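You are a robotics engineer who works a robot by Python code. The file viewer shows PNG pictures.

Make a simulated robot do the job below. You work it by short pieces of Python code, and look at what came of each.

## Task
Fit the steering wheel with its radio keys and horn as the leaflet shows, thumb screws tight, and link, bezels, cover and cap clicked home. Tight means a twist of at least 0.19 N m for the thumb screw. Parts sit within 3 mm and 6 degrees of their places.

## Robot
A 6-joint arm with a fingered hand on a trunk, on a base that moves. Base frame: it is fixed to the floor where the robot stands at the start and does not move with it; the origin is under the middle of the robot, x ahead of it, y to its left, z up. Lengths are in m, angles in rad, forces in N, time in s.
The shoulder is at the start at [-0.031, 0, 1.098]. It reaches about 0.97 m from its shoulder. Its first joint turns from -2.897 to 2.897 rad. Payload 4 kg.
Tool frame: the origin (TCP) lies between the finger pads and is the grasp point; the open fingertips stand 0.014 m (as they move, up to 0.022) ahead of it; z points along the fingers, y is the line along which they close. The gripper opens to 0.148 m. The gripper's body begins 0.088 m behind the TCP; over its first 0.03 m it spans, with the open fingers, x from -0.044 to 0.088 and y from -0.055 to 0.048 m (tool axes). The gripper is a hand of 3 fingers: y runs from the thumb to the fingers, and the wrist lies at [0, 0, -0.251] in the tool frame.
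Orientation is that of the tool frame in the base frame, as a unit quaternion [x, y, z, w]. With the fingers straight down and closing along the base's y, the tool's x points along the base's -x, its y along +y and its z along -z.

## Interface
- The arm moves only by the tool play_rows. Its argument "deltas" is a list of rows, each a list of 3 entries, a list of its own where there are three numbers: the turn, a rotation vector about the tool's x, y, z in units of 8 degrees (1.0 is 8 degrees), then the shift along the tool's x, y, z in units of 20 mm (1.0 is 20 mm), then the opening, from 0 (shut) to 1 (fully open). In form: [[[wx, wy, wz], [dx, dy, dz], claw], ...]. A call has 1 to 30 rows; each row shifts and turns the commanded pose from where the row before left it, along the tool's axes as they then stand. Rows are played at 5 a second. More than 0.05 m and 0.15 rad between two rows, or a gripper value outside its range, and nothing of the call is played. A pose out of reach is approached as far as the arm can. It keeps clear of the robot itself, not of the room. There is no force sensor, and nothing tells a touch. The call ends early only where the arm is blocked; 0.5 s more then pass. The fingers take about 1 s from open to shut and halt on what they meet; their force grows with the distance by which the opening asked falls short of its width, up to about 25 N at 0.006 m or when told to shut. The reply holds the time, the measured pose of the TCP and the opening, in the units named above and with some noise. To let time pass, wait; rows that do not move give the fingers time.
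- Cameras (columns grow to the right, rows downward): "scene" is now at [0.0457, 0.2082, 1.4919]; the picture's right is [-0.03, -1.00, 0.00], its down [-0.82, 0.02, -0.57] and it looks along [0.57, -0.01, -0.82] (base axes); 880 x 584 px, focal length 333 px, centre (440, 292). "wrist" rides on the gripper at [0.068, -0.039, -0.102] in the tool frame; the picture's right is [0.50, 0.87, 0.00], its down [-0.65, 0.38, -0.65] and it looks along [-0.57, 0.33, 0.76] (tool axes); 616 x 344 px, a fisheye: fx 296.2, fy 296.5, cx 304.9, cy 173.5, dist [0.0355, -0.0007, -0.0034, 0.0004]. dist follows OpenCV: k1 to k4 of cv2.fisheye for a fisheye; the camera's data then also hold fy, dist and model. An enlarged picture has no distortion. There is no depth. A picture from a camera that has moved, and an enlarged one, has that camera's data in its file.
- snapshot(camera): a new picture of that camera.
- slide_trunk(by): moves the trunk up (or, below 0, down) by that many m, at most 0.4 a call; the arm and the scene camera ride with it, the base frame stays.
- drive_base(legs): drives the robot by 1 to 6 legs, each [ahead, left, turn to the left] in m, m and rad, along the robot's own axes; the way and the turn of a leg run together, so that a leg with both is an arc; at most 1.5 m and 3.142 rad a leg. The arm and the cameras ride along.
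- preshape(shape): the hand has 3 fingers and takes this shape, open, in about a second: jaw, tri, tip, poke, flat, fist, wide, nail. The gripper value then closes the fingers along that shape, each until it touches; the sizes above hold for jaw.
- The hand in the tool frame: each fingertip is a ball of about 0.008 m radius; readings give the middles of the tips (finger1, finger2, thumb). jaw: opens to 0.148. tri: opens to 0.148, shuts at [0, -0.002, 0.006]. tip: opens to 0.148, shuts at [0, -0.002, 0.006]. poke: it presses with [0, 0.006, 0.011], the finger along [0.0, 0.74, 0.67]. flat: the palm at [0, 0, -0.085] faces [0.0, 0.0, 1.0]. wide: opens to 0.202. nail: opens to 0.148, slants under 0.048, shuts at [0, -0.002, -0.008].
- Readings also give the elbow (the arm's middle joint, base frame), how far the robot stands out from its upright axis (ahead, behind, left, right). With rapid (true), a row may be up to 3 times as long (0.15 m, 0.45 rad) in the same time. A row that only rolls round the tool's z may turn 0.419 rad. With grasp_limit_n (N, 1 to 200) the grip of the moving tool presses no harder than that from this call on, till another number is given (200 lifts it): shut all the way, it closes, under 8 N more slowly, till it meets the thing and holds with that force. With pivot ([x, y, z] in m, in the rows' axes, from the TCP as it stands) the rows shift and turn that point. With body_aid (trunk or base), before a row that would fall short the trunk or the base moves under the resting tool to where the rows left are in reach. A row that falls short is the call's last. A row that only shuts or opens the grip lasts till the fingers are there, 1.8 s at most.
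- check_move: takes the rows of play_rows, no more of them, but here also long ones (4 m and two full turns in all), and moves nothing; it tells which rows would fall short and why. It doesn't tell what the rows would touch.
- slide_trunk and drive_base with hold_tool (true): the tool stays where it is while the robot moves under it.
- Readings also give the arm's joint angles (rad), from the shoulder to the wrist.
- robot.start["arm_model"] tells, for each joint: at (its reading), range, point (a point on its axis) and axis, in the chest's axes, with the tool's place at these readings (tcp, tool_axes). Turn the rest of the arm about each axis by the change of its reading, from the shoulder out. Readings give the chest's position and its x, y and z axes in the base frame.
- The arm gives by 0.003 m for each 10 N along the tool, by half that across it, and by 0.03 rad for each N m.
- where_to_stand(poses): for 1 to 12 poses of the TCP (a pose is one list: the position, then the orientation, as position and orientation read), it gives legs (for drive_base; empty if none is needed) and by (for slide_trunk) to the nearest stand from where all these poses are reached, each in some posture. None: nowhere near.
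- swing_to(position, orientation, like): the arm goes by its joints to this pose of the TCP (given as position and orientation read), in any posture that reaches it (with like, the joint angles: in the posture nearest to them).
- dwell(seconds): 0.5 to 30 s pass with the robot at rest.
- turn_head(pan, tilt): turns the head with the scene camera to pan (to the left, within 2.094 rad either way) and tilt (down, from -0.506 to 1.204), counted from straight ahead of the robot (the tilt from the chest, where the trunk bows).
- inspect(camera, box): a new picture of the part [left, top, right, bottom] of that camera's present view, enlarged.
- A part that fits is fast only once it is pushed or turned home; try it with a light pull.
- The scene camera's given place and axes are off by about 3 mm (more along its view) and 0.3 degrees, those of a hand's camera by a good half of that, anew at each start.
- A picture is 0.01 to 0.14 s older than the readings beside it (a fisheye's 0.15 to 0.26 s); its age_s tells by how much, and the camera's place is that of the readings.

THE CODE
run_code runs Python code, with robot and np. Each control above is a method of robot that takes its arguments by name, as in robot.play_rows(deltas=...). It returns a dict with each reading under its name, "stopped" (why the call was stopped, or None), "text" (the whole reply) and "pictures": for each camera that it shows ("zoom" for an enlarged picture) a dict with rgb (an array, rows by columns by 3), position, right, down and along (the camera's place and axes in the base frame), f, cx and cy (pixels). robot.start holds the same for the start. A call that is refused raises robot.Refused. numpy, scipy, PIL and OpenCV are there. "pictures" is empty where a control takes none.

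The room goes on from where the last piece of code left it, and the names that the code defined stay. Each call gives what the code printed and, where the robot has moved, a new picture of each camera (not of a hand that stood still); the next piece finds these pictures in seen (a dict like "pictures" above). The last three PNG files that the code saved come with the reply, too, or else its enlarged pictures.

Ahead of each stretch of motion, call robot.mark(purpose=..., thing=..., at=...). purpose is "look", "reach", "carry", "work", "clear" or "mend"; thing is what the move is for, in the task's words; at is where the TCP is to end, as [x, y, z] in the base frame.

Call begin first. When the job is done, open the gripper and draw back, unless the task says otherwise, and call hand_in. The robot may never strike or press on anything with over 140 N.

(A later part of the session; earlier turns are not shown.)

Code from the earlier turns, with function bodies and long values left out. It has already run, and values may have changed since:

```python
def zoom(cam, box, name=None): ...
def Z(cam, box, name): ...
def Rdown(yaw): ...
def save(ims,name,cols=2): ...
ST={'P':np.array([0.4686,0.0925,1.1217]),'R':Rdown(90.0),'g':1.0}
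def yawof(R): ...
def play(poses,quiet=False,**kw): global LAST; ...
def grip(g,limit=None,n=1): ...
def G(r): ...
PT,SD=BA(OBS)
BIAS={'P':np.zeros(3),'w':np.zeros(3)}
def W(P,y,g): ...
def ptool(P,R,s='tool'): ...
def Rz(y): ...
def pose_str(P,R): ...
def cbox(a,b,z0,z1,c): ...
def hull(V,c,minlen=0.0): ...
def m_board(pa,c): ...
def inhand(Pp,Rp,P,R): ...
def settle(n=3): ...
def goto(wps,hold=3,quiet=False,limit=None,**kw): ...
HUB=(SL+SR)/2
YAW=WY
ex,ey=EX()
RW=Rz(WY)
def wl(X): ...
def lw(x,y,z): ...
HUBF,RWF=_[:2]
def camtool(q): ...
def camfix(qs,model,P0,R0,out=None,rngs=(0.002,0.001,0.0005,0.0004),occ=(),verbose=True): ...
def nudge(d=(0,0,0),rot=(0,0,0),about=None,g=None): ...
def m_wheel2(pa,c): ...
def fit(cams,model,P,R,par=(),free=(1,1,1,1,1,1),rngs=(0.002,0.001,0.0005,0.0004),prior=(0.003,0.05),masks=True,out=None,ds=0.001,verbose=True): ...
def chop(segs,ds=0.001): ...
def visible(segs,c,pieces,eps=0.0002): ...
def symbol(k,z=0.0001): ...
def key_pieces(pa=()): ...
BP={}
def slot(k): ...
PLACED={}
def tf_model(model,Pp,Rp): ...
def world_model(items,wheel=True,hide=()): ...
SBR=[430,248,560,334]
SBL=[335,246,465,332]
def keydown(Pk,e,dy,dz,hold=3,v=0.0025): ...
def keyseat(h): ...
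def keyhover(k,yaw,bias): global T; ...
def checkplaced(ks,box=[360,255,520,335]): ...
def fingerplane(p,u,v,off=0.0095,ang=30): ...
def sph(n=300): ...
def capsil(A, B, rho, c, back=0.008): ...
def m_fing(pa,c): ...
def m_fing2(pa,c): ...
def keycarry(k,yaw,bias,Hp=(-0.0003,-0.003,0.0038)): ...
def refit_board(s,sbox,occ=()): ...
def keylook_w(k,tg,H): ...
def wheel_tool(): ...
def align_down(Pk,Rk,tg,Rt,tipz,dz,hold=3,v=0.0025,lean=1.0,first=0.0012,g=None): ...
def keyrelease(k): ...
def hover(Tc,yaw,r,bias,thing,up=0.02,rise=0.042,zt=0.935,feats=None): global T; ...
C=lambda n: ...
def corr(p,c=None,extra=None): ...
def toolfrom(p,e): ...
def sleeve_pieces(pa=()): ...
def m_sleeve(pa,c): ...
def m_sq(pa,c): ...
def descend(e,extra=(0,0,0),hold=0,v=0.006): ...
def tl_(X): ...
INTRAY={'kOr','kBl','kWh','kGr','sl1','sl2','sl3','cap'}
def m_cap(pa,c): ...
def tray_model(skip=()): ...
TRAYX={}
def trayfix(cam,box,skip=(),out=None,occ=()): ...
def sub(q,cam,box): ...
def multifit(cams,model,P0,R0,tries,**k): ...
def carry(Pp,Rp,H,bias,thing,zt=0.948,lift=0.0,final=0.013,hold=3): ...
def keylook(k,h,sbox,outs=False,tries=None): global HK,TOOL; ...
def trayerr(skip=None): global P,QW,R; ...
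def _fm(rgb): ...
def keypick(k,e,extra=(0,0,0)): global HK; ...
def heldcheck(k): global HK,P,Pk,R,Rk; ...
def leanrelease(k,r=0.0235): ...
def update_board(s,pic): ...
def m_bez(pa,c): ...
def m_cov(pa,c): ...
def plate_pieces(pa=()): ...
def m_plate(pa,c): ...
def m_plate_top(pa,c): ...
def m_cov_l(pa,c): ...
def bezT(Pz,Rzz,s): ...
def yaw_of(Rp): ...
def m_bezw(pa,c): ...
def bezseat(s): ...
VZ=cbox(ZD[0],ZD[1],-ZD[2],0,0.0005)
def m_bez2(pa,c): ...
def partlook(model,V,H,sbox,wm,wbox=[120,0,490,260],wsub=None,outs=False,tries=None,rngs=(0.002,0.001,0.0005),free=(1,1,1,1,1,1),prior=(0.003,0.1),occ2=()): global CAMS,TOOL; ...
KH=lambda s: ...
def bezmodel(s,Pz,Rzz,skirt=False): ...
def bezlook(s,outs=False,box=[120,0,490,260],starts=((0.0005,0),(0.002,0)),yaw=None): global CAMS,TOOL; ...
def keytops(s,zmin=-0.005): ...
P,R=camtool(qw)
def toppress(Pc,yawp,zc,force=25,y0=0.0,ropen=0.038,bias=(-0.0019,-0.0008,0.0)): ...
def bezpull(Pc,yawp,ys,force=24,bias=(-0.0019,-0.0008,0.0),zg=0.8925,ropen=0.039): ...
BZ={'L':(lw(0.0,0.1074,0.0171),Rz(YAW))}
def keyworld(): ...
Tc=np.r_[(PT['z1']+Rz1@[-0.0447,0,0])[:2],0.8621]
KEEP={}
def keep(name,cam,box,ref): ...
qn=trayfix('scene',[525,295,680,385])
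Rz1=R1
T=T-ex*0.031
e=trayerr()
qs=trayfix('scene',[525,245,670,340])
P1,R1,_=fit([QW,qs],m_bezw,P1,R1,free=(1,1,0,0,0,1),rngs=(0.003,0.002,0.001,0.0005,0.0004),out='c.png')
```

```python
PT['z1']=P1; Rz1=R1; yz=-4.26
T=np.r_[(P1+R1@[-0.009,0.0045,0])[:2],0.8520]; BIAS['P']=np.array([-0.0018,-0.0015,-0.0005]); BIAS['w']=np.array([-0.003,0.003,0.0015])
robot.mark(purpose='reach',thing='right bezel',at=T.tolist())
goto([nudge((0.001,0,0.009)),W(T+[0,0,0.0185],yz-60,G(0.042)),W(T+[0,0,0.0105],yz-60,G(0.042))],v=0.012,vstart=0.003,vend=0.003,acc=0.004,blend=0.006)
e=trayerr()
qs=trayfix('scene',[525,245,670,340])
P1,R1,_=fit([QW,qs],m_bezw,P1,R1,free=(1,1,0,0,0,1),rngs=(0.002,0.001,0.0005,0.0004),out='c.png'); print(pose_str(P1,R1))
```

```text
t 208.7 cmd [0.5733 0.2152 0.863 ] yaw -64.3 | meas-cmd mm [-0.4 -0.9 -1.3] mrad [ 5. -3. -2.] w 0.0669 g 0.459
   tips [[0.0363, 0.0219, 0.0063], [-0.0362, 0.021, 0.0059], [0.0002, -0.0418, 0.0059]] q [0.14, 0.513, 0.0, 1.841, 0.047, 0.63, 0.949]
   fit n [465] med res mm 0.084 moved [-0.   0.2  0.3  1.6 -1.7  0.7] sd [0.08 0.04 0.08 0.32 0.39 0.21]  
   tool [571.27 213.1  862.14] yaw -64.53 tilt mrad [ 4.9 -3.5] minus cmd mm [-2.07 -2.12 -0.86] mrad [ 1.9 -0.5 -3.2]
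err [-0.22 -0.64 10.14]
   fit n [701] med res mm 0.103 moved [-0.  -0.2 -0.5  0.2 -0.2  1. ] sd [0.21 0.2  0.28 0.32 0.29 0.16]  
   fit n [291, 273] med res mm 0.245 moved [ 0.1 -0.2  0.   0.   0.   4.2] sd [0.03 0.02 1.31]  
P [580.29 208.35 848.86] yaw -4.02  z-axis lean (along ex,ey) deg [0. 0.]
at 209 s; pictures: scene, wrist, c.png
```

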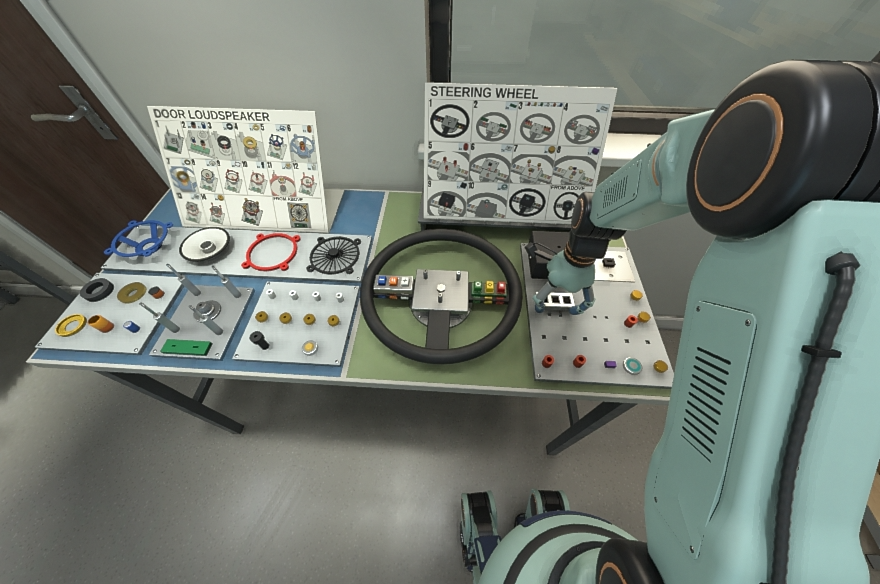

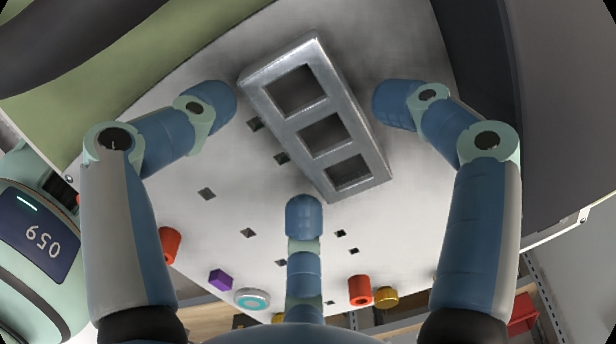

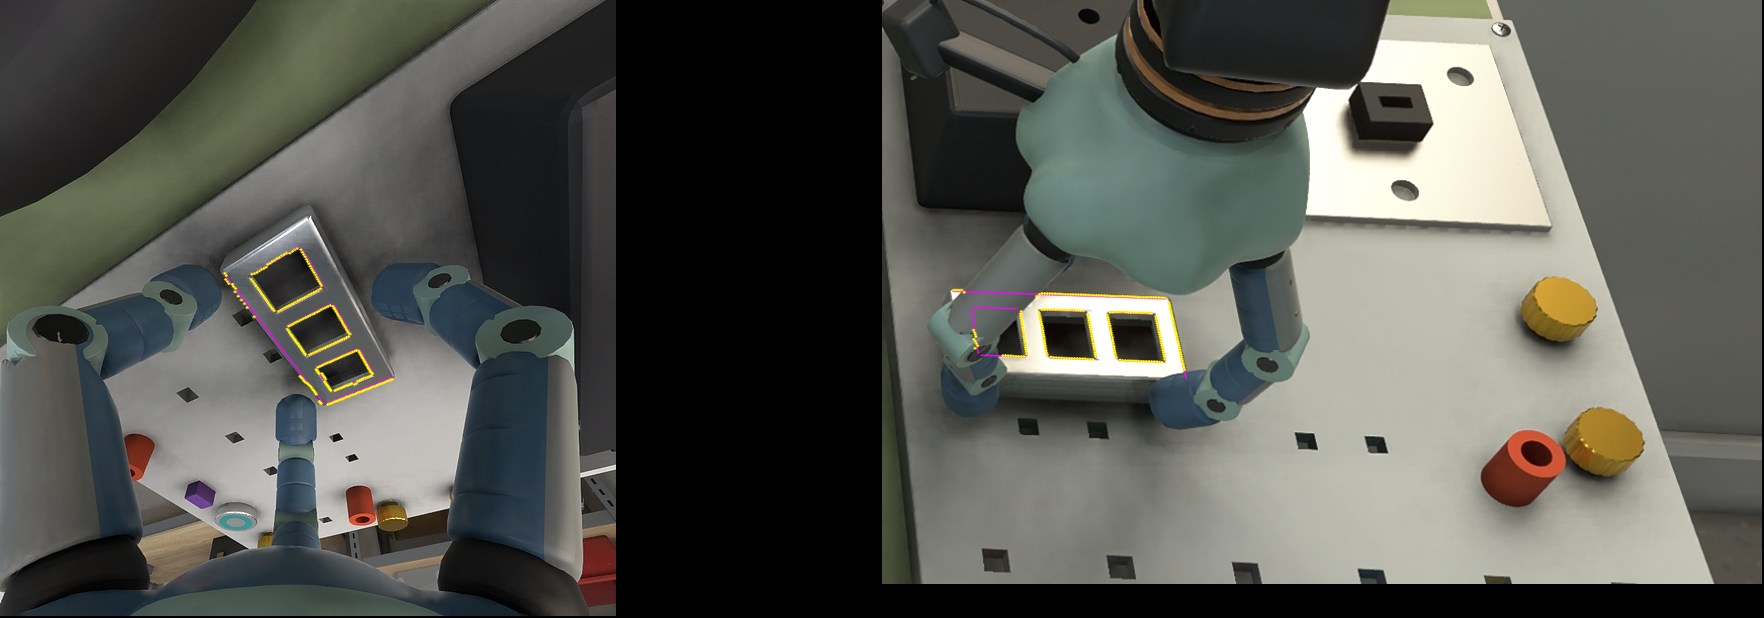

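```python
q=corr(zoom('scene',[440,255,530,315])); qs2,=camfix([corr(zoom('scene',[360,240,525,345]))],keyworld(),HUBF,RWF); q=sub(qs2,'scene',[460,268,520,308])
Pk_,Rk_,_=fit([q],keytops('R',-0.014),BP['R'][0],np.eye(3),rngs=(0.001,0.0005,0.0004),free=(1,1,0,0,0,1),out='b.png'); print('keys R',pose_str(Pk_,Rk_),(wl(Pk_)*1e3).round(2),yawof(BP['R'][1]))
descend(e,hold=1)
grip(G(0.032),limit=6); play(settle(3))
e=trayerr()
qs=trayfix('scene',[525,245,670,340])
P1,R1,_=fit([QW,qs],m_bezw,P1,R1,rngs=(0.002,0.001,0.0005,0.0004),out='c.png'); print(pose_str(P1,R1)); HZ=inhand(P1,R1,P,R); print(HZ[0])
```

```text
fit n [1431] med res mm 0.159 moved [ 0.4 -0.2 -0.8  0.3 -0.5 -0.1] sd [0.17 0.25 0.19 0.28 0.29 0.24]  
   fit n [308] med res mm 0.109 moved [-0.1  0.   0.   0.   0.   7.6] sd [0.04 0.03 1.76]  
keys R P [589.59 366.5  883.14] yaw 0.44  z-axis lean (along ex,ey) deg [0. 0.] [  -0.39 -107.38    9.84] 85.32612963969417
t 210.9 cmd [0.5736 0.2158 0.8529] yaw -64.3 | meas-cmd mm [ 0.5 -1.  -1.9] mrad [ 4. -2. -2.] w 0.0509 g 0.324
   tips [[0.0307, 0.0181, 0.0069], [-0.0269, 0.0141, 0.0048], [-0.0006, -0.0304, 0.0054]] q [0.138, 0.534, 0.0, 1.843, 0.049, 0.609, 0.949]
t 212.0 cmd [0.5736 0.2158 0.8529] yaw -64.3 | meas-cmd mm [ 0.5 -1.  -1.8] mrad [ 4. -2. -2.] w 0.0498 g 0.324
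   tips [[0.0307, 0.0181, 0.0069], [-0.0262, 0.0128, 0.0052], [0.0001, -0.0298, 0.005]] q [0.138, 0.534, 0.0, 1.843, 0.049, 0.609, 0.949]
   fit n [481] med res mm 0.093 moved [-0.1 -1.3  0.8  1.1 -0.4  0.5] sd [0.08 0.04 0.07 0.28 0.41 0.22]  
   tool [571.21 213.97 851.77] yaw -64.52 tilt mrad [ 5.1 -4. ] minus cmd mm [-2.4  -1.87 -1.09] mrad [ 2.1 -1.  -3.1]
err [-0.35  0.23 -0.23]
   fit n [709] med res mm 0.099 moved [-0.  -0.2 -0.5  0.1 -0.2  1.1] sd [0.2  0.2  0.27 0.32 0.28 0.16]  
   fit n [292, 236] med res mm 0.148 moved [ -0.5   0.5   1.3  -1.4  -8.9 -16.5] sd [0.03 0.04 0.06 1.6  3.06 1.19]  
P [579.78 208.83 850.18] yaw -4.96  z-axis lean (along ex,ey) deg [-0.51  0.04]
[0.0055 0.0083 0.0016]
at 212 s; pictures: scene, wrist, b.png, c.png
```

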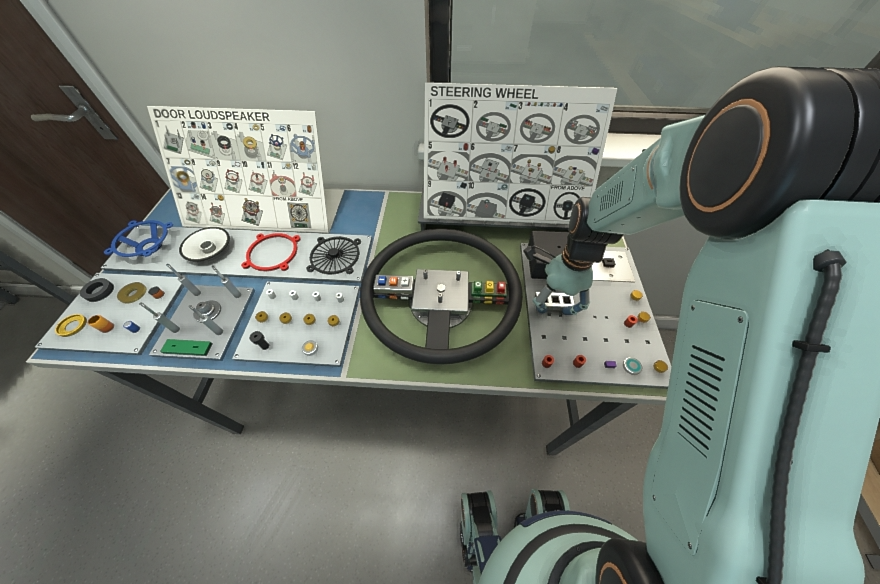

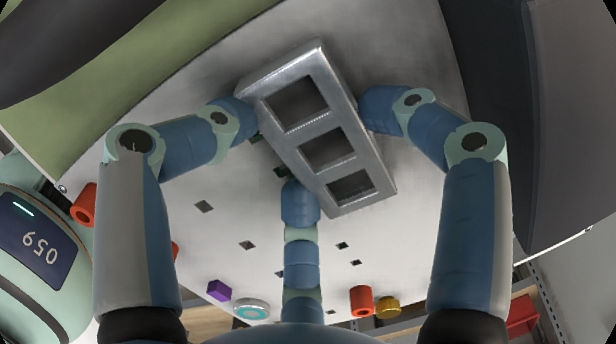

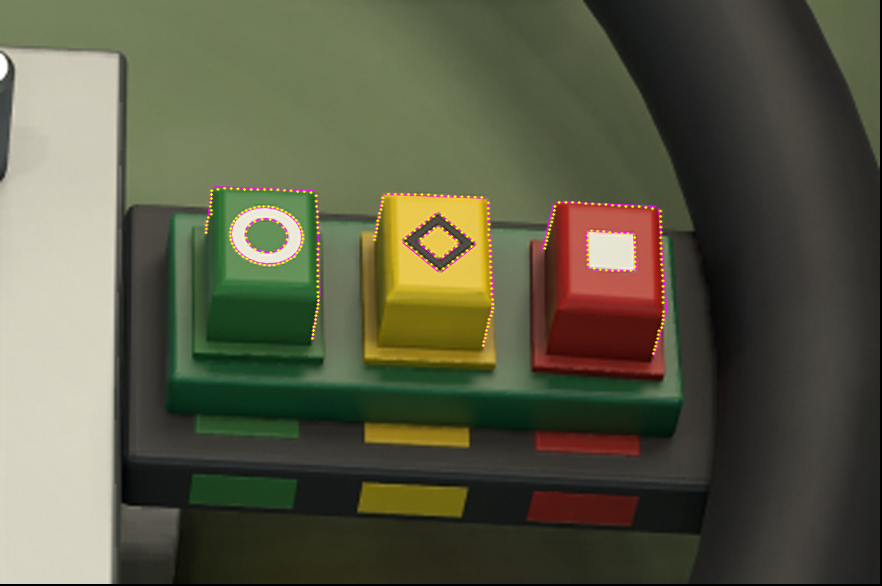

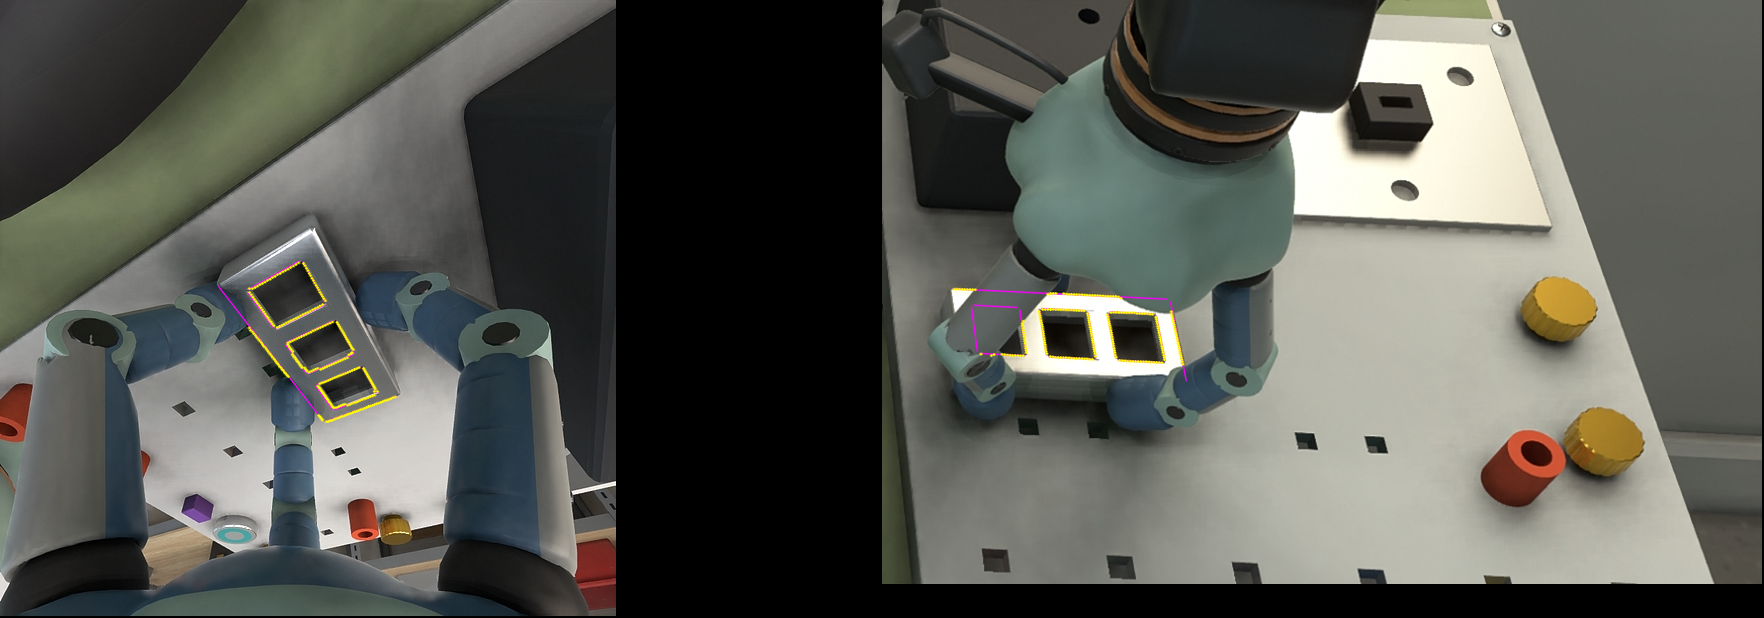

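```python
tg=lw(-0.0003,-0.1066,0.0172)
carry(tg+[0,0,0.017],Rz(-4.6),HZ,(-0.002,-0.0012,-0.0005),'right bezel',zt=0.935,lift=0.035,final=0.017)
Pz,Rzz,HZ=partlook(m_bez2,VZ,HZ,SBR,keyworld(),outs=True)
print((RW.T@(Pz-tg)*1e3).round(2))
```

```text
t 215.7 cmd [0.5832 0.3736 0.9097] yaw -64.2 | meas-cmd mm [-0.7 -1.3 -0.1] mrad [-3. -4.  1.] w 0.0483 g 0.324
   tips [[0.0309, 0.0171, 0.0065], [-0.0278, 0.0143, 0.0047], [0.0006, -0.0302, 0.0063]] q [-0.185, 0.456, 0.0, 1.77, -0.033, 0.766, 1.325]
   fit n [93] med res mm 0.067 moved [ 2.3  1.   0.3 -0.5 -2.6 -0.8] sd [0.15 0.14 0.18 1.11 0.79 1.13]  
   tool [581.32 371.4  909.25] yaw -63.83 tilt mrad [5.4 4.7] minus cmd mm [-1.84 -2.16 -0.41] mrad [-1.1 -0.3  5.7]
   fit n [192] med res mm 0.060 moved [ 0.2  0.2 -0.   0.  -0.2  0.3] sd [0.28 0.29 0.28 0.42 0.4  0.42]  
   fit n [354, 289] med res mm 0.165 moved [  0.    0.5  -1.7  30.9 -49.7  -2.8] sd [0.03 0.03 0.05 1.8  2.88 1.1 ]  
   part P [589.96 366.84 905.84] yaw -4.48  z-axis lean (along ex,ey) deg [-2.71 -1.94] wheel frame [  -0.05 -107.02   32.55] in hand [5.75 7.93 3.34]
[ 0.25 -0.42 15.35]
at 216 s; pictures: scene, wrist, a.png, b.png, c.png
```

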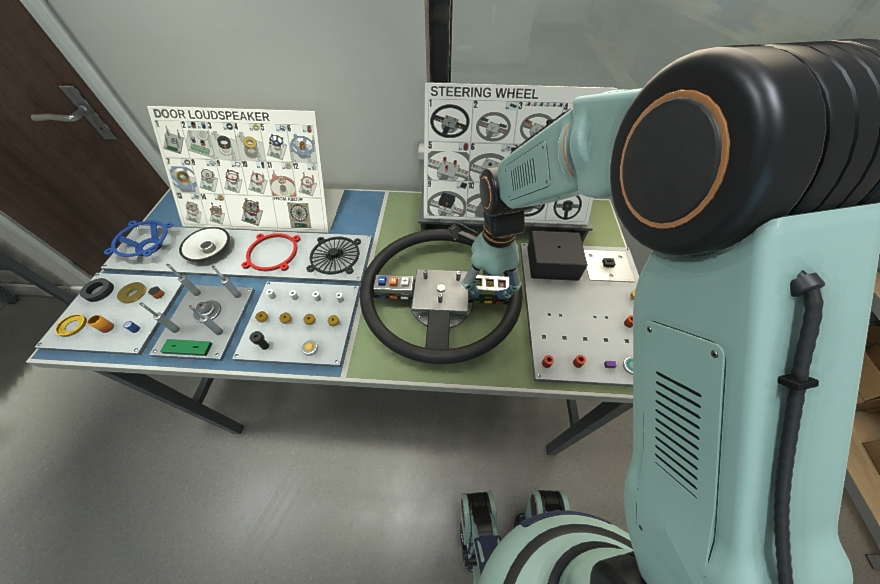

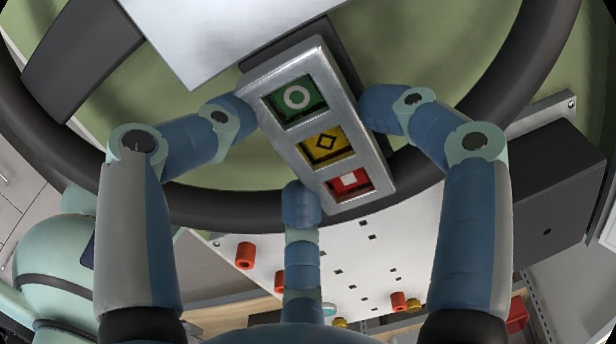

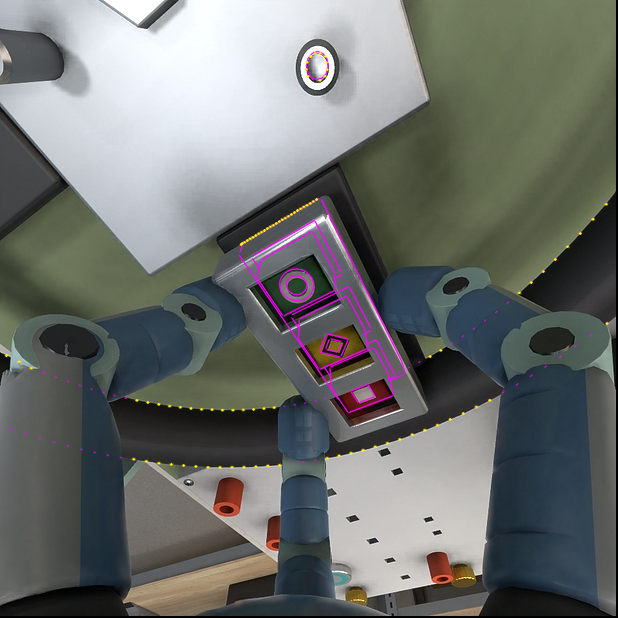

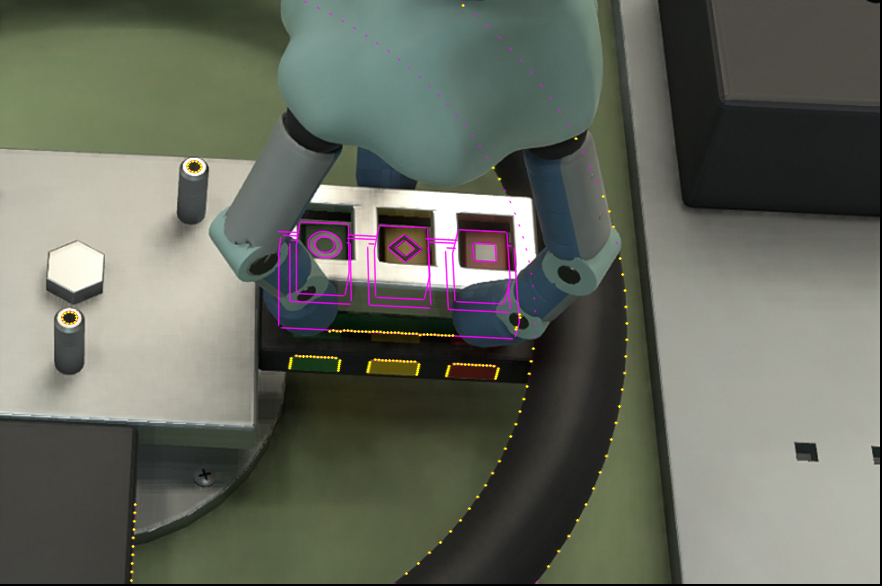

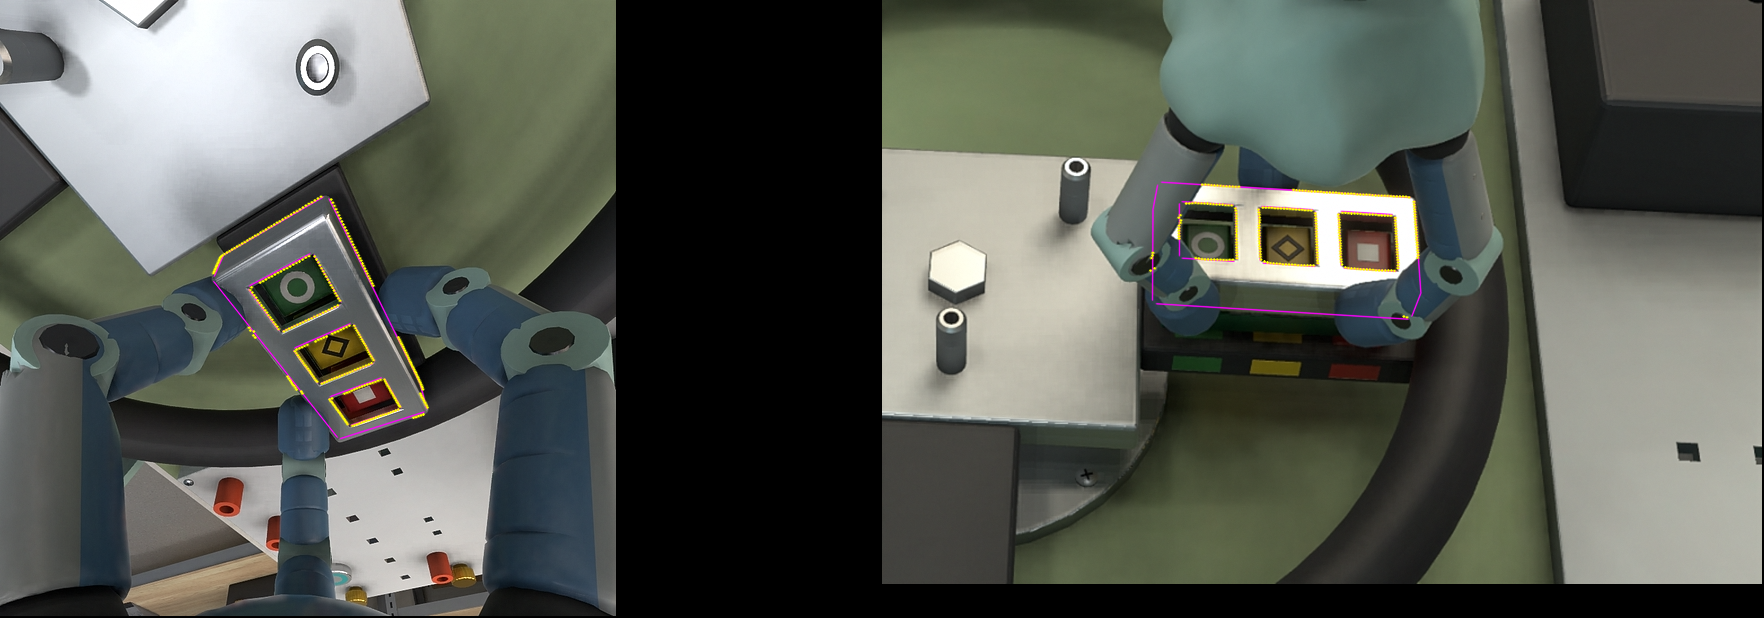

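```python
VH=cbox(0.110,0.122,-0.016,0,0.001)
def m_hubsil(c): 
    return [s for s in hull(VH,c,0.02) if min(s[0][2],s[1][2])>-0.003]
def symbols_model(s):
    ks={'L':['kBl','kOr','kWh'],'R':['kGr','kYe','kRe']}[s]
    return [tf_model(lambda pa,c,k=k:symbol(k),PLACED[k][0],PLACED[k][1]) for k in ks]
def bezworld(s,Pz,Rzz):
    fs=symbols_model(s); Vb=(VZ@Rzz.T+Pz-HUBF)@RWF; Pl=RWF.T@(Pz-HUBF); Rl=RWF.T@Rzz
    def f(pa,c):
        S=m_wheel2((),c)
        for a,b in m_hubsil(c):
            if abs(a[1]-b[1])<0.01:   # side edges: only beside the spokes
                S+=[x for x in chop([(a,b)],0.003) if abs(x[0][0])>0.029]
            else: S+=[x for x in chop([(a,b)],0.003) if a[0]>0 or abs(x[0][1])>0.028]
        S=visible(chop(S,0.0012),c,[Vb])
        cl=Rl.T@(c-Pl)
        for g in fs:
            for a,b in chop(g(c),0.0012):
                m=Rl.T@((a+b)/2-Pl); ok=True
                for z in (0,-0.004):
                    if m[2]<z:
                        x=m+(cl-m)*(z-m[2])/(cl[2]-m[2]); ok&=abs(x[0])<0.010 and min(abs(x[1]-y) for y in (-.026,0,.026))<0.008
                if ok: S.append((a,b))
        return S
    return f
def bezmeas(s,Pz,Rzz):
    global CAMS,TOOL
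    wm=bezworld(s,Pz,Rzz)
    qw,=camfix([corr(zoom('wrist',[120,0,490,260]))],wm,HUBF,RWF,out='a.png',rngs=(0.003,0.002,0.001,0.0005,0.0004)); P,R=camtool(qw); ptool(P,R)
    qs,=camfix([corr(zoom('scene',SBL if s=='L' else SBR))],wm,HUBF,RWF)
    CAMS=[qw,qs]; TOOL=(P,R)
    P1,R1,_=fit(CAMS,bezmodel(s,Pz,Rzz,True),Pz,Rzz,rngs=(0.0015,0.001,0.0005,0.0004),prior=(0.003,0.1),out='c.png'); H=inhand(P1,R1,P,R)
    print('   part',pose_str(P1,R1),(wl(P1)*1e3).round(2),'in hand',(H[0]*1e3).round(2)); return P1,R1,H
Pz,Rzz,HZ=bezmeas('R',Pz,Rzz)
```

```text
fit n [247] med res mm 0.086 moved [ 2.6  0.9  0.4 -0.  -2.1  1. ] sd [0.13 0.11 0.09 0.76 0.82 0.63]  
   tool [580.88 371.47 909.16] yaw -63.94 tilt mrad [4.9 4.2] minus cmd mm [-2.28 -2.09 -0.5 ] mrad [-1.6 -0.8  3.8]
   fit n [358] med res mm 0.133 moved [-0.1  0.1  0.1  0.8 -0.7 -0.6] sd [0.28 0.29 0.29 0.39 0.37 0.38]  
   fit n [306, 243] med res mm 0.150 moved [-0.2  0.2  0.2  0.3  1.2  1.8] sd [0.04 0.03 0.05 1.9  3.06 1.22]  
   part P [589.72 367.03 906.09] yaw -4.38  z-axis lean (along ex,ey) deg [-2.64 -1.96] [  -0.3  -106.85   32.8 ] in hand [6.   7.89 3.01]
at 216 s; pictures: a.png, c.png
```

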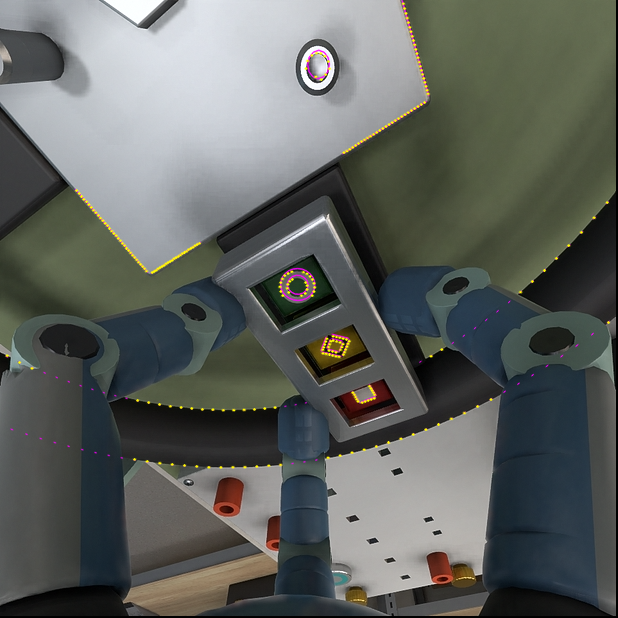

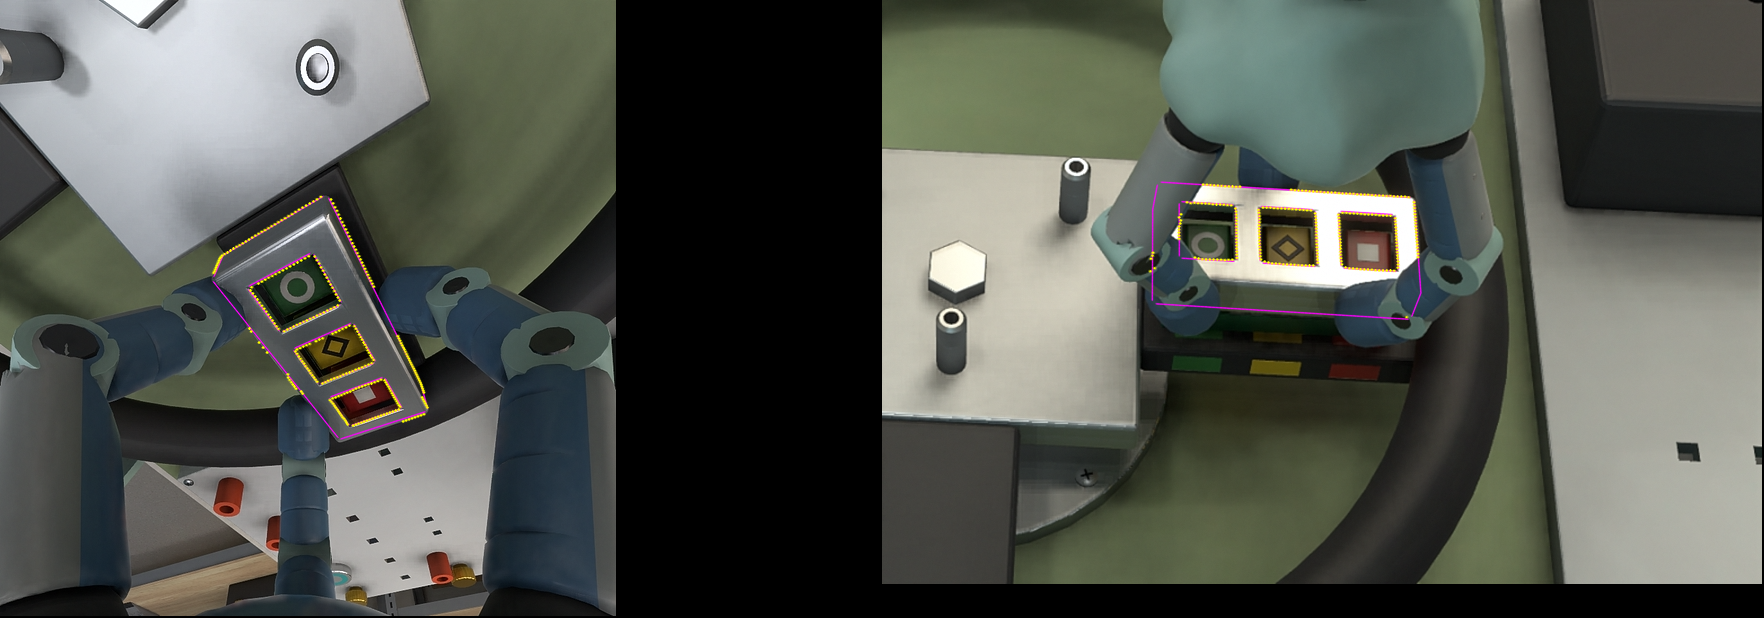

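```python
align_down(Pz,Rzz,lw(-0.0002,-0.1069,0),Rz(-4.6),-0.012,0.0073,lean=0.6,first=0.0008,v=0.002,hold=0)
ps=[nudge((0,0.0006,-0.0008)),nudge((0,0.0007,-0.0024)),nudge((0,0.0007,-0.0042)),nudge((0,0.0005,-0.0058))]
play(ps+[ps[-1]]*3)
Pz,Rzz,HZ=bezmeas('R',Pz-[0,0,0.0131],Rz(-4.6))
Z('scene',[455,262,525,317],'b')
```

```text
t 217.2 cmd [0.5832 0.3735 0.9024] yaw -64.4 | meas-cmd mm [-1.1 -1.2  0.1] mrad [-0. -0. -0.] w 0.0493 g 0.324
   tips [[0.0309, 0.0171, 0.0065], [-0.0278, 0.0143, 0.0047], [-0.0002, -0.0299, 0.0052]] q [-0.19, 0.487, 0.0, 1.737, -0.047, 0.801, 1.347]
t 218.9 cmd [0.5832 0.3739 0.8966] yaw -64.4 | meas-cmd mm [ 0.9 -0.7 -1.5] mrad [-0. -2. -2.] w 0.0483 g 0.324
   tips [[0.03, 0.0177, 0.0065], [-0.0278, 0.0143, 0.0047], [-0.0002, -0.0299, 0.0052]] q [-0.19, 0.497, 0.0, 1.74, -0.049, 0.789, 1.351]
   fit n [258] med res mm 0.075 moved [ 1.4 -0.3  0.5  0.1 -2.2 -1.2] sd [0.11 0.09 0.08 0.73 0.72 0.58]  
   tool [581.2  372.54 896.44] yaw -64.48 tilt mrad [-12.6  35.5] minus cmd mm [-1.99 -1.41 -0.21] mrad [-1.2  1.2 -0.8]
   fit n [355] med res mm 0.146 moved [-0.5  0.4  0.6  0.2 -0.6  0.3] sd [0.27 0.29 0.29 0.39 0.37 0.41]  
   fit n [227, 164] med res mm 0.143 moved [ -0.1  -0.2  -0.2   6.  -16.7   0.5] sd [0.03 0.04 0.06 1.96 3.22 1.22]  
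   part P [589.63 366.79 892.77] yaw -4.58  z-axis lean (along ex,ey) deg [-0.92 -0.42] [  -0.37 -107.09   19.48] in hand [5.26 8.83 3.44]
at 219 s; pictures: scene, wrist, a.png, c.png, b.png
```

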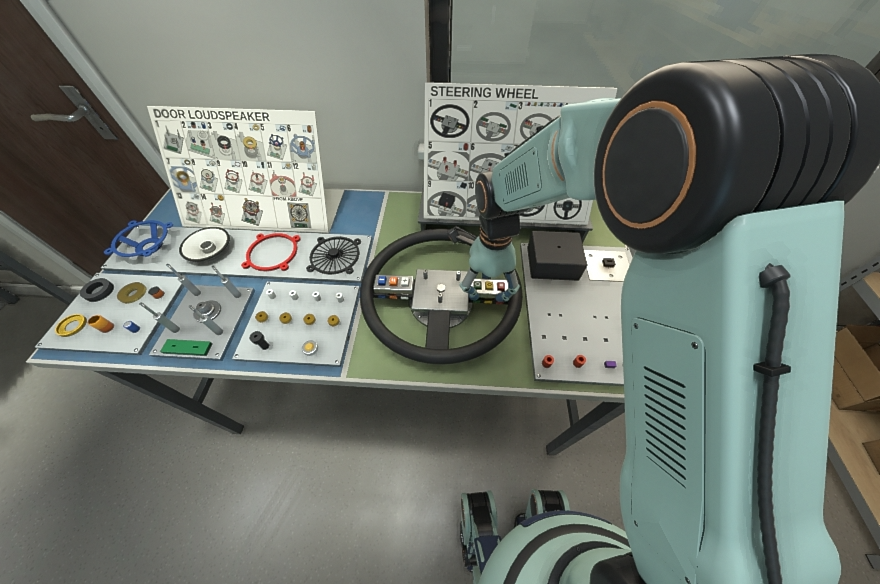

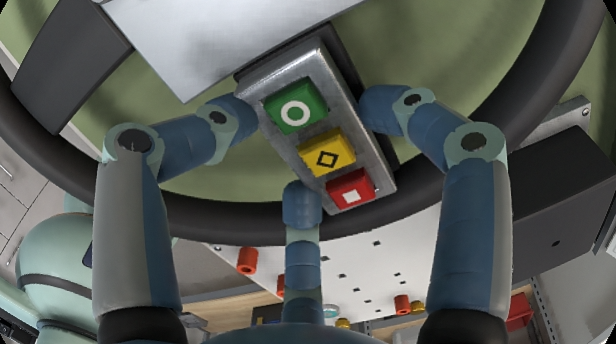

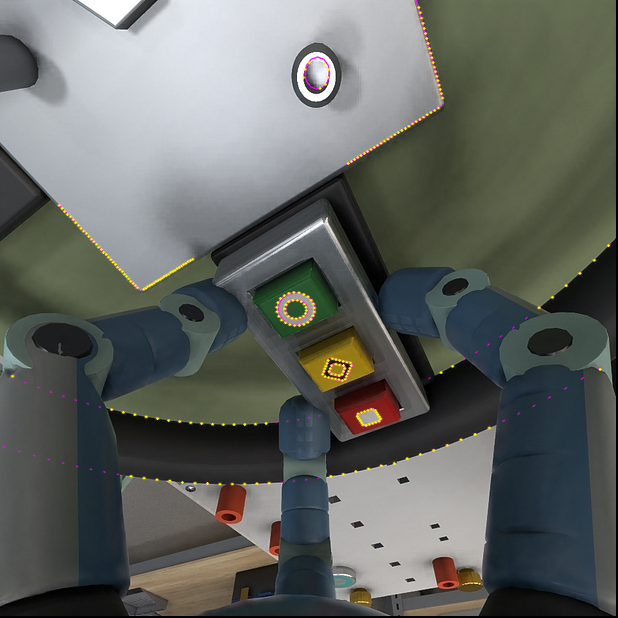

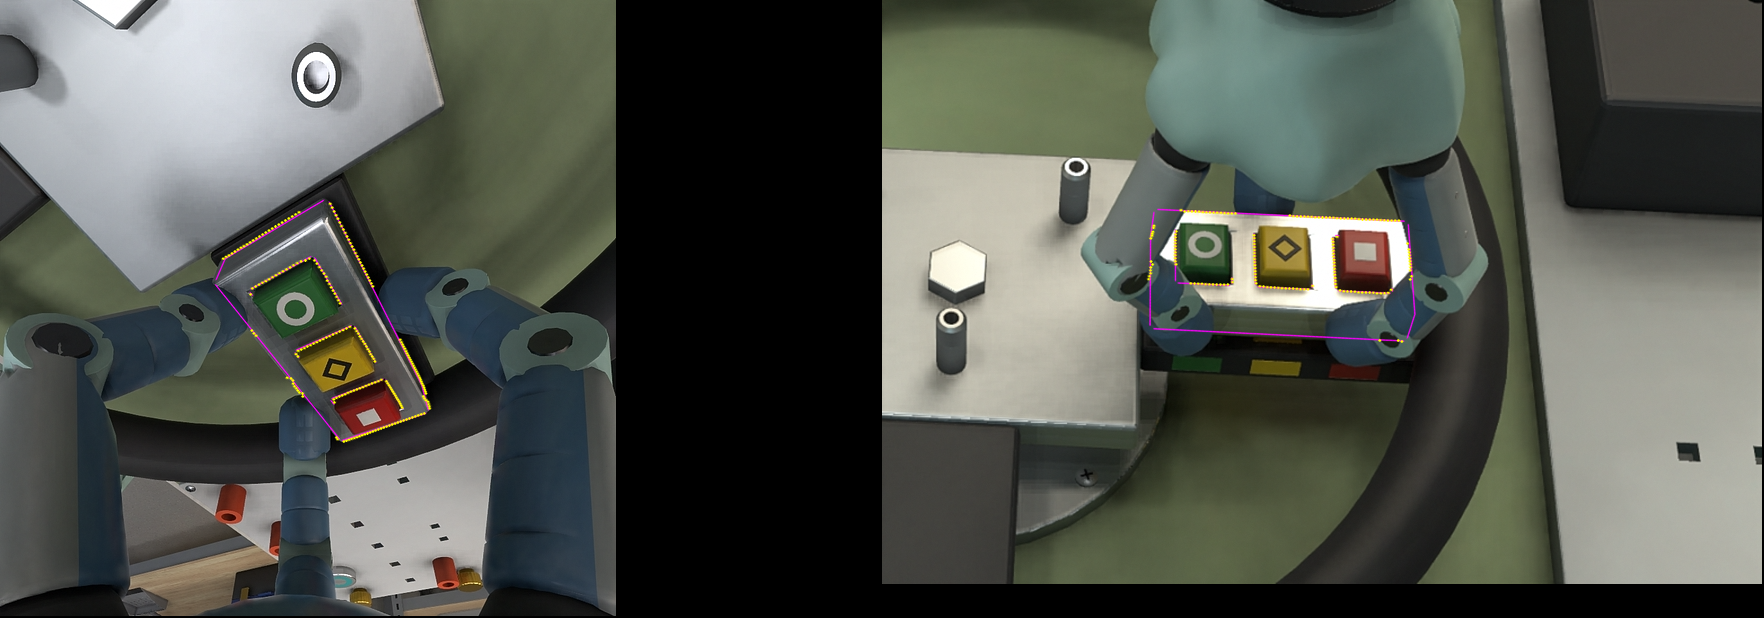

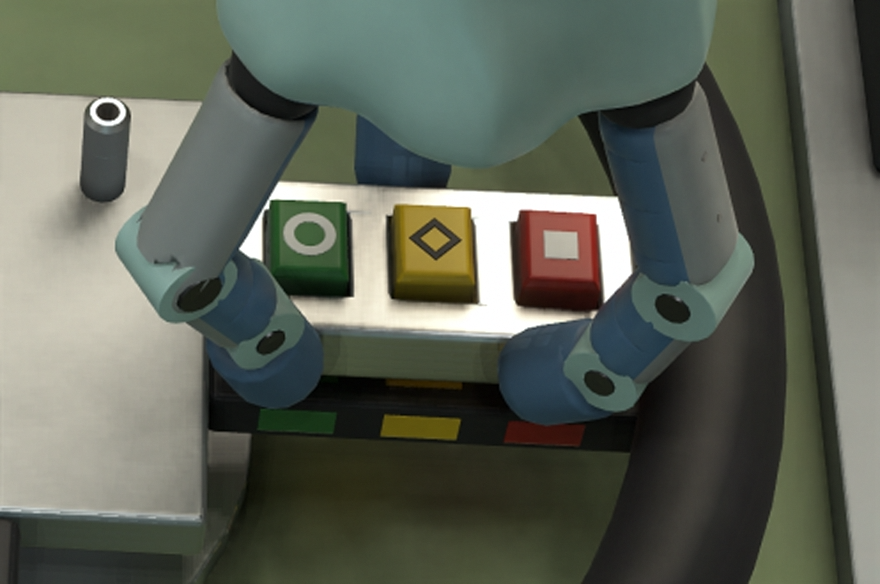

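```python
play([nudge((0.0002,0,-0.001)),nudge((0.0002,0,-0.0018))],quiet=True)
robot.mark(purpose='work',thing='right bezel',at=lw(-0.0066,-0.1074,0.034).tolist())
toppress(lw(0,-0.1073,0),-4.8,0.9074,force=22,bias=(-0.0019,-0.0013,0))
Pz,Rzz,_=bezmeas('R',lw(0,-0.1074,0.0172),Rz(-4.8))
Z('scene',[455,262,525,317],'b')
```

```text
t 220.5 cmd [0.5834 0.3739 0.8948] yaw -64.4 | meas-cmd mm [-1.1 -1.  -0.4] mrad [-2. -0. -2.] w 0.0611 g 0.405
   tips [[0.0328, 0.0185, 0.0055], [-0.0324, 0.0189, 0.0059], [0.0005, -0.0383, 0.0063]] q [-0.19, 0.501, 0.0, 1.74, -0.049, 0.785, 1.349]
t 224.2 cmd [0.5853 0.3684 0.9008] yaw -64.8 | meas-cmd mm [ 1.  -0.   6.6] mrad [-1. -6. -4.] w 0.0361 g 0.251
   tips [[0.0231, 0.0132, 0.006], [-0.022, 0.0127, 0.0062], [0.0, -0.0265, 0.006]] q [-0.176, 0.463, 0.0, 1.768, -0.038, 0.754, 1.339]
   fit n [261] med res mm 0.084 moved [ 0.3  1.3  1.2 -0.5 -1.3 -1.2] sd [0.11 0.11 0.09 0.76 0.73 0.58]  
   tool [583.8  367.14 906.65] yaw -65.01 tilt mrad [ 3.4 -4.7] minus cmd mm [-1.51 -1.27  5.85] mrad [ 3.4 -4.7 -3.6]
   fit n [355] med res mm 0.141 moved [-0.4  0.3  0.4  0.6 -0.6 -0.2] sd [0.26 0.29 0.29 0.38 0.37 0.37]  
   fit n [236, 172] med res mm 0.197 moved [  0.1   0.3   0.1 -12.8  -9.6   4.1] sd [0.04 0.04 0.06 1.91 3.49 1.2 ]  
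   part P [590.04 366.76 890.58] yaw -4.56  z-axis lean (along ex,ey) deg [-0.61  0.68] [   0.04 -107.09   17.28] in hand [ 5.41  2.99 16.1 ]
at 224 s; pictures: scene, wrist, a.png, c.png, b.png
```

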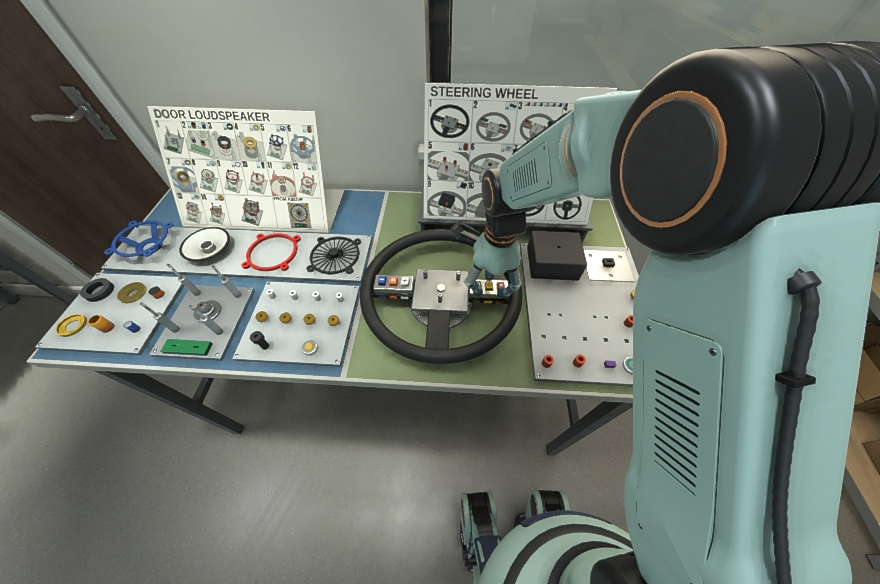

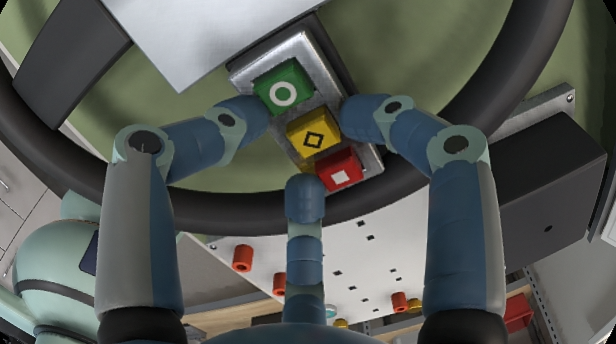

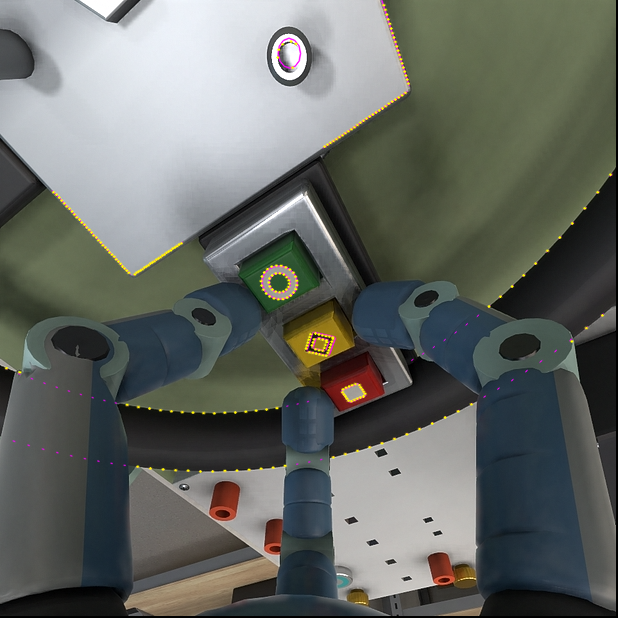

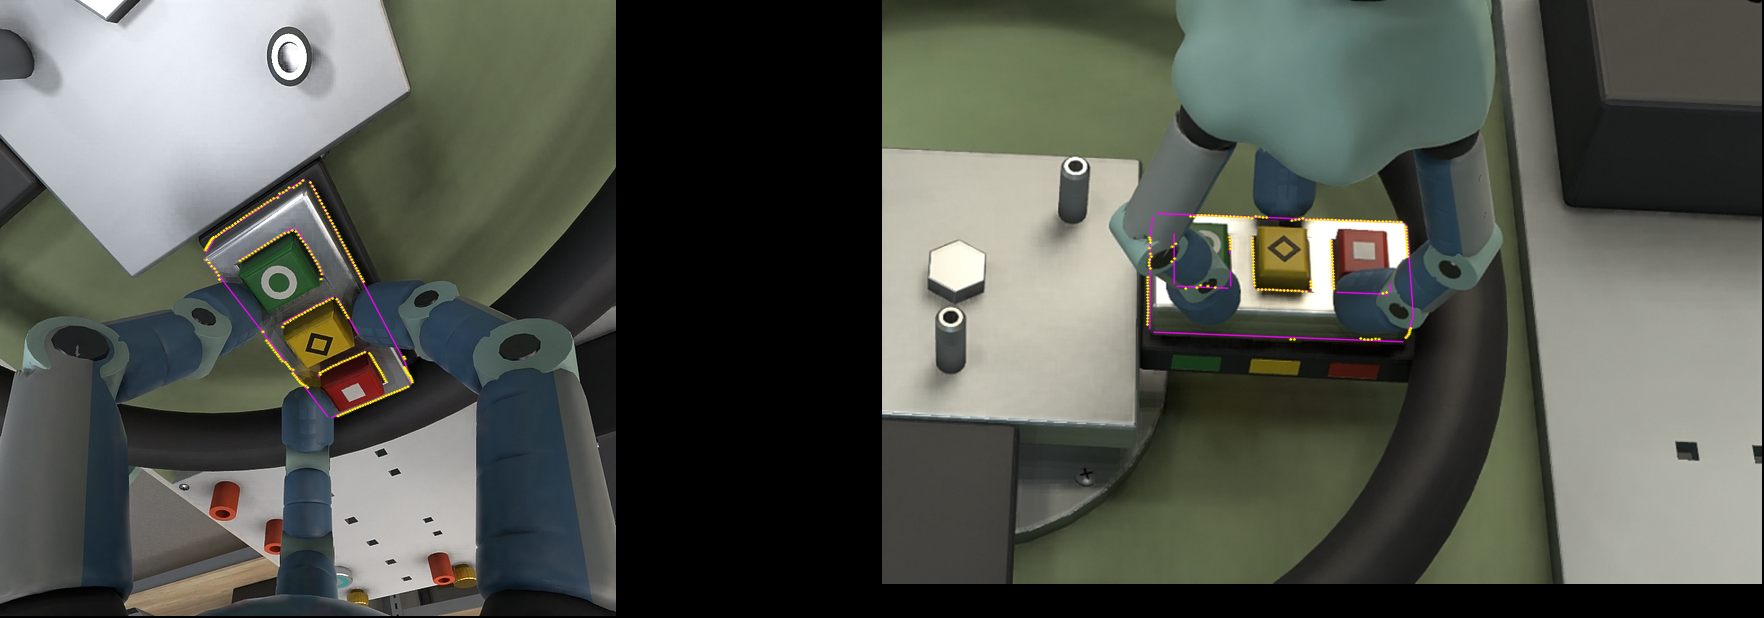

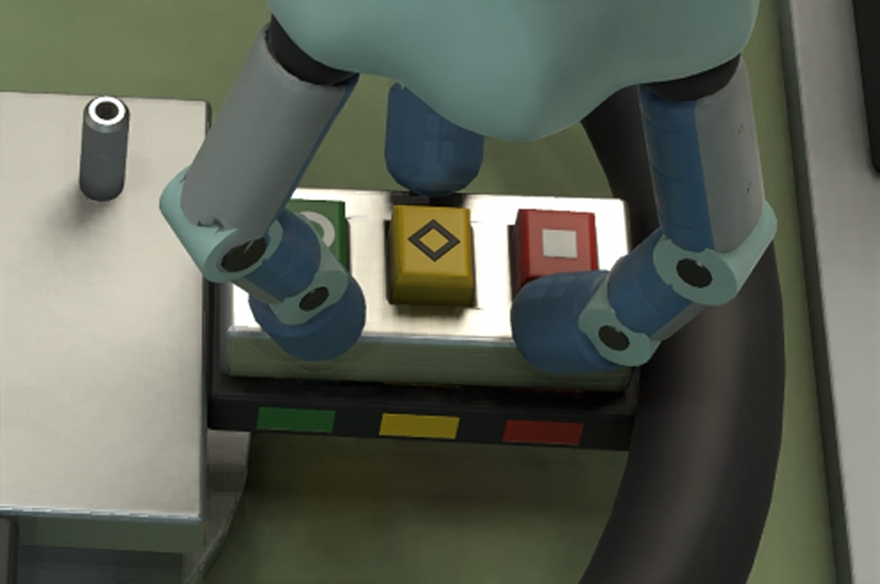

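```python
bezpull(lw(0.0,-0.1072,0),-4.7,0.005,force=21,bias=(-0.002,-0.0013,-0.0003))
import shutil; shutil.copy('a.png','b.png')
Pz,Rzz,_=bezmeas('R',lw(0,-0.1072,0.0175),Rz(-4.7))
shutil.copy('b.png','d.png')
```

```text
t 228.1 cmd [0.5838 0.3736 0.8928] yaw -64.7 | meas-cmd mm [-1.2 -0.1 -1.4] mrad [ 2. -2. -2.] w 0.0527 g 0.345
   tips [[0.0302, 0.0171, 0.0057], [-0.0287, 0.0151, 0.0055], [0.0005, -0.0355, 0.0063]] q [-0.187, 0.485, 0.0, 1.778, -0.042, 0.723, 1.349]
t 228.7 cmd [0.5838 0.3736 0.8928] yaw -64.7 | meas-cmd mm [-1.2 -0.1 -1.4] mrad [ 2. -2. -2.] w 0.0527 g 0.345
   tips [[0.0302, 0.0171, 0.0057], [-0.0283, 0.0148, 0.0055], [0.0005, -0.0355, 0.0063]] q [-0.187, 0.485, 0.0, 1.78, -0.042, 0.723, 1.349]
t 230.2 cmd [0.5838 0.3736 0.8963] yaw -64.7 | meas-cmd mm [-1.6 -0.7 -2. ] mrad [-3.  3.  4.] w 0.0531 g 0.345
   tips [[0.0313, 0.0179, 0.0053], [-0.028, 0.0143, 0.0048], [-0.0001, -0.0335, 0.0059]] q [-0.187, 0.483, 0.0, 1.773, -0.044, 0.735, 1.344]
   fit n [252] med res mm 0.084 moved [ 0.1 -0.4  0.1  0.7 -2.9 -1.3] sd [0.11 0.09 0.08 0.73 0.79 0.59]  
   tool [580.95 372.04 894.  ] yaw -64.54 tilt mrad [-0.7  4.2] minus cmd mm [-2.88 -1.6  -2.3 ] mrad [-0.7  4.2  2.8]
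   fit n [341] med res mm 0.144 moved [-0.4  0.4  0.4  0.4 -0.6  0. ] sd [0.27 0.29 0.29 0.4  0.37 0.41]  
   fit n [239, 182] med res mm 0.135 moved [ -0.2   0.2  -0.1  -4.3 -19.4   7.6] sd [0.03 0.03 0.06 1.94 3.22 1.3 ]  
   part P [589.82 366.81 890.64] yaw -4.27  z-axis lean (along ex,ey) deg [-1.13  0.15] [  -0.18 -107.05   17.35] in hand [5.78 8.53 3.33]
at 230 s; pictures: scene, wrist, a.png, c.png, d.png
```

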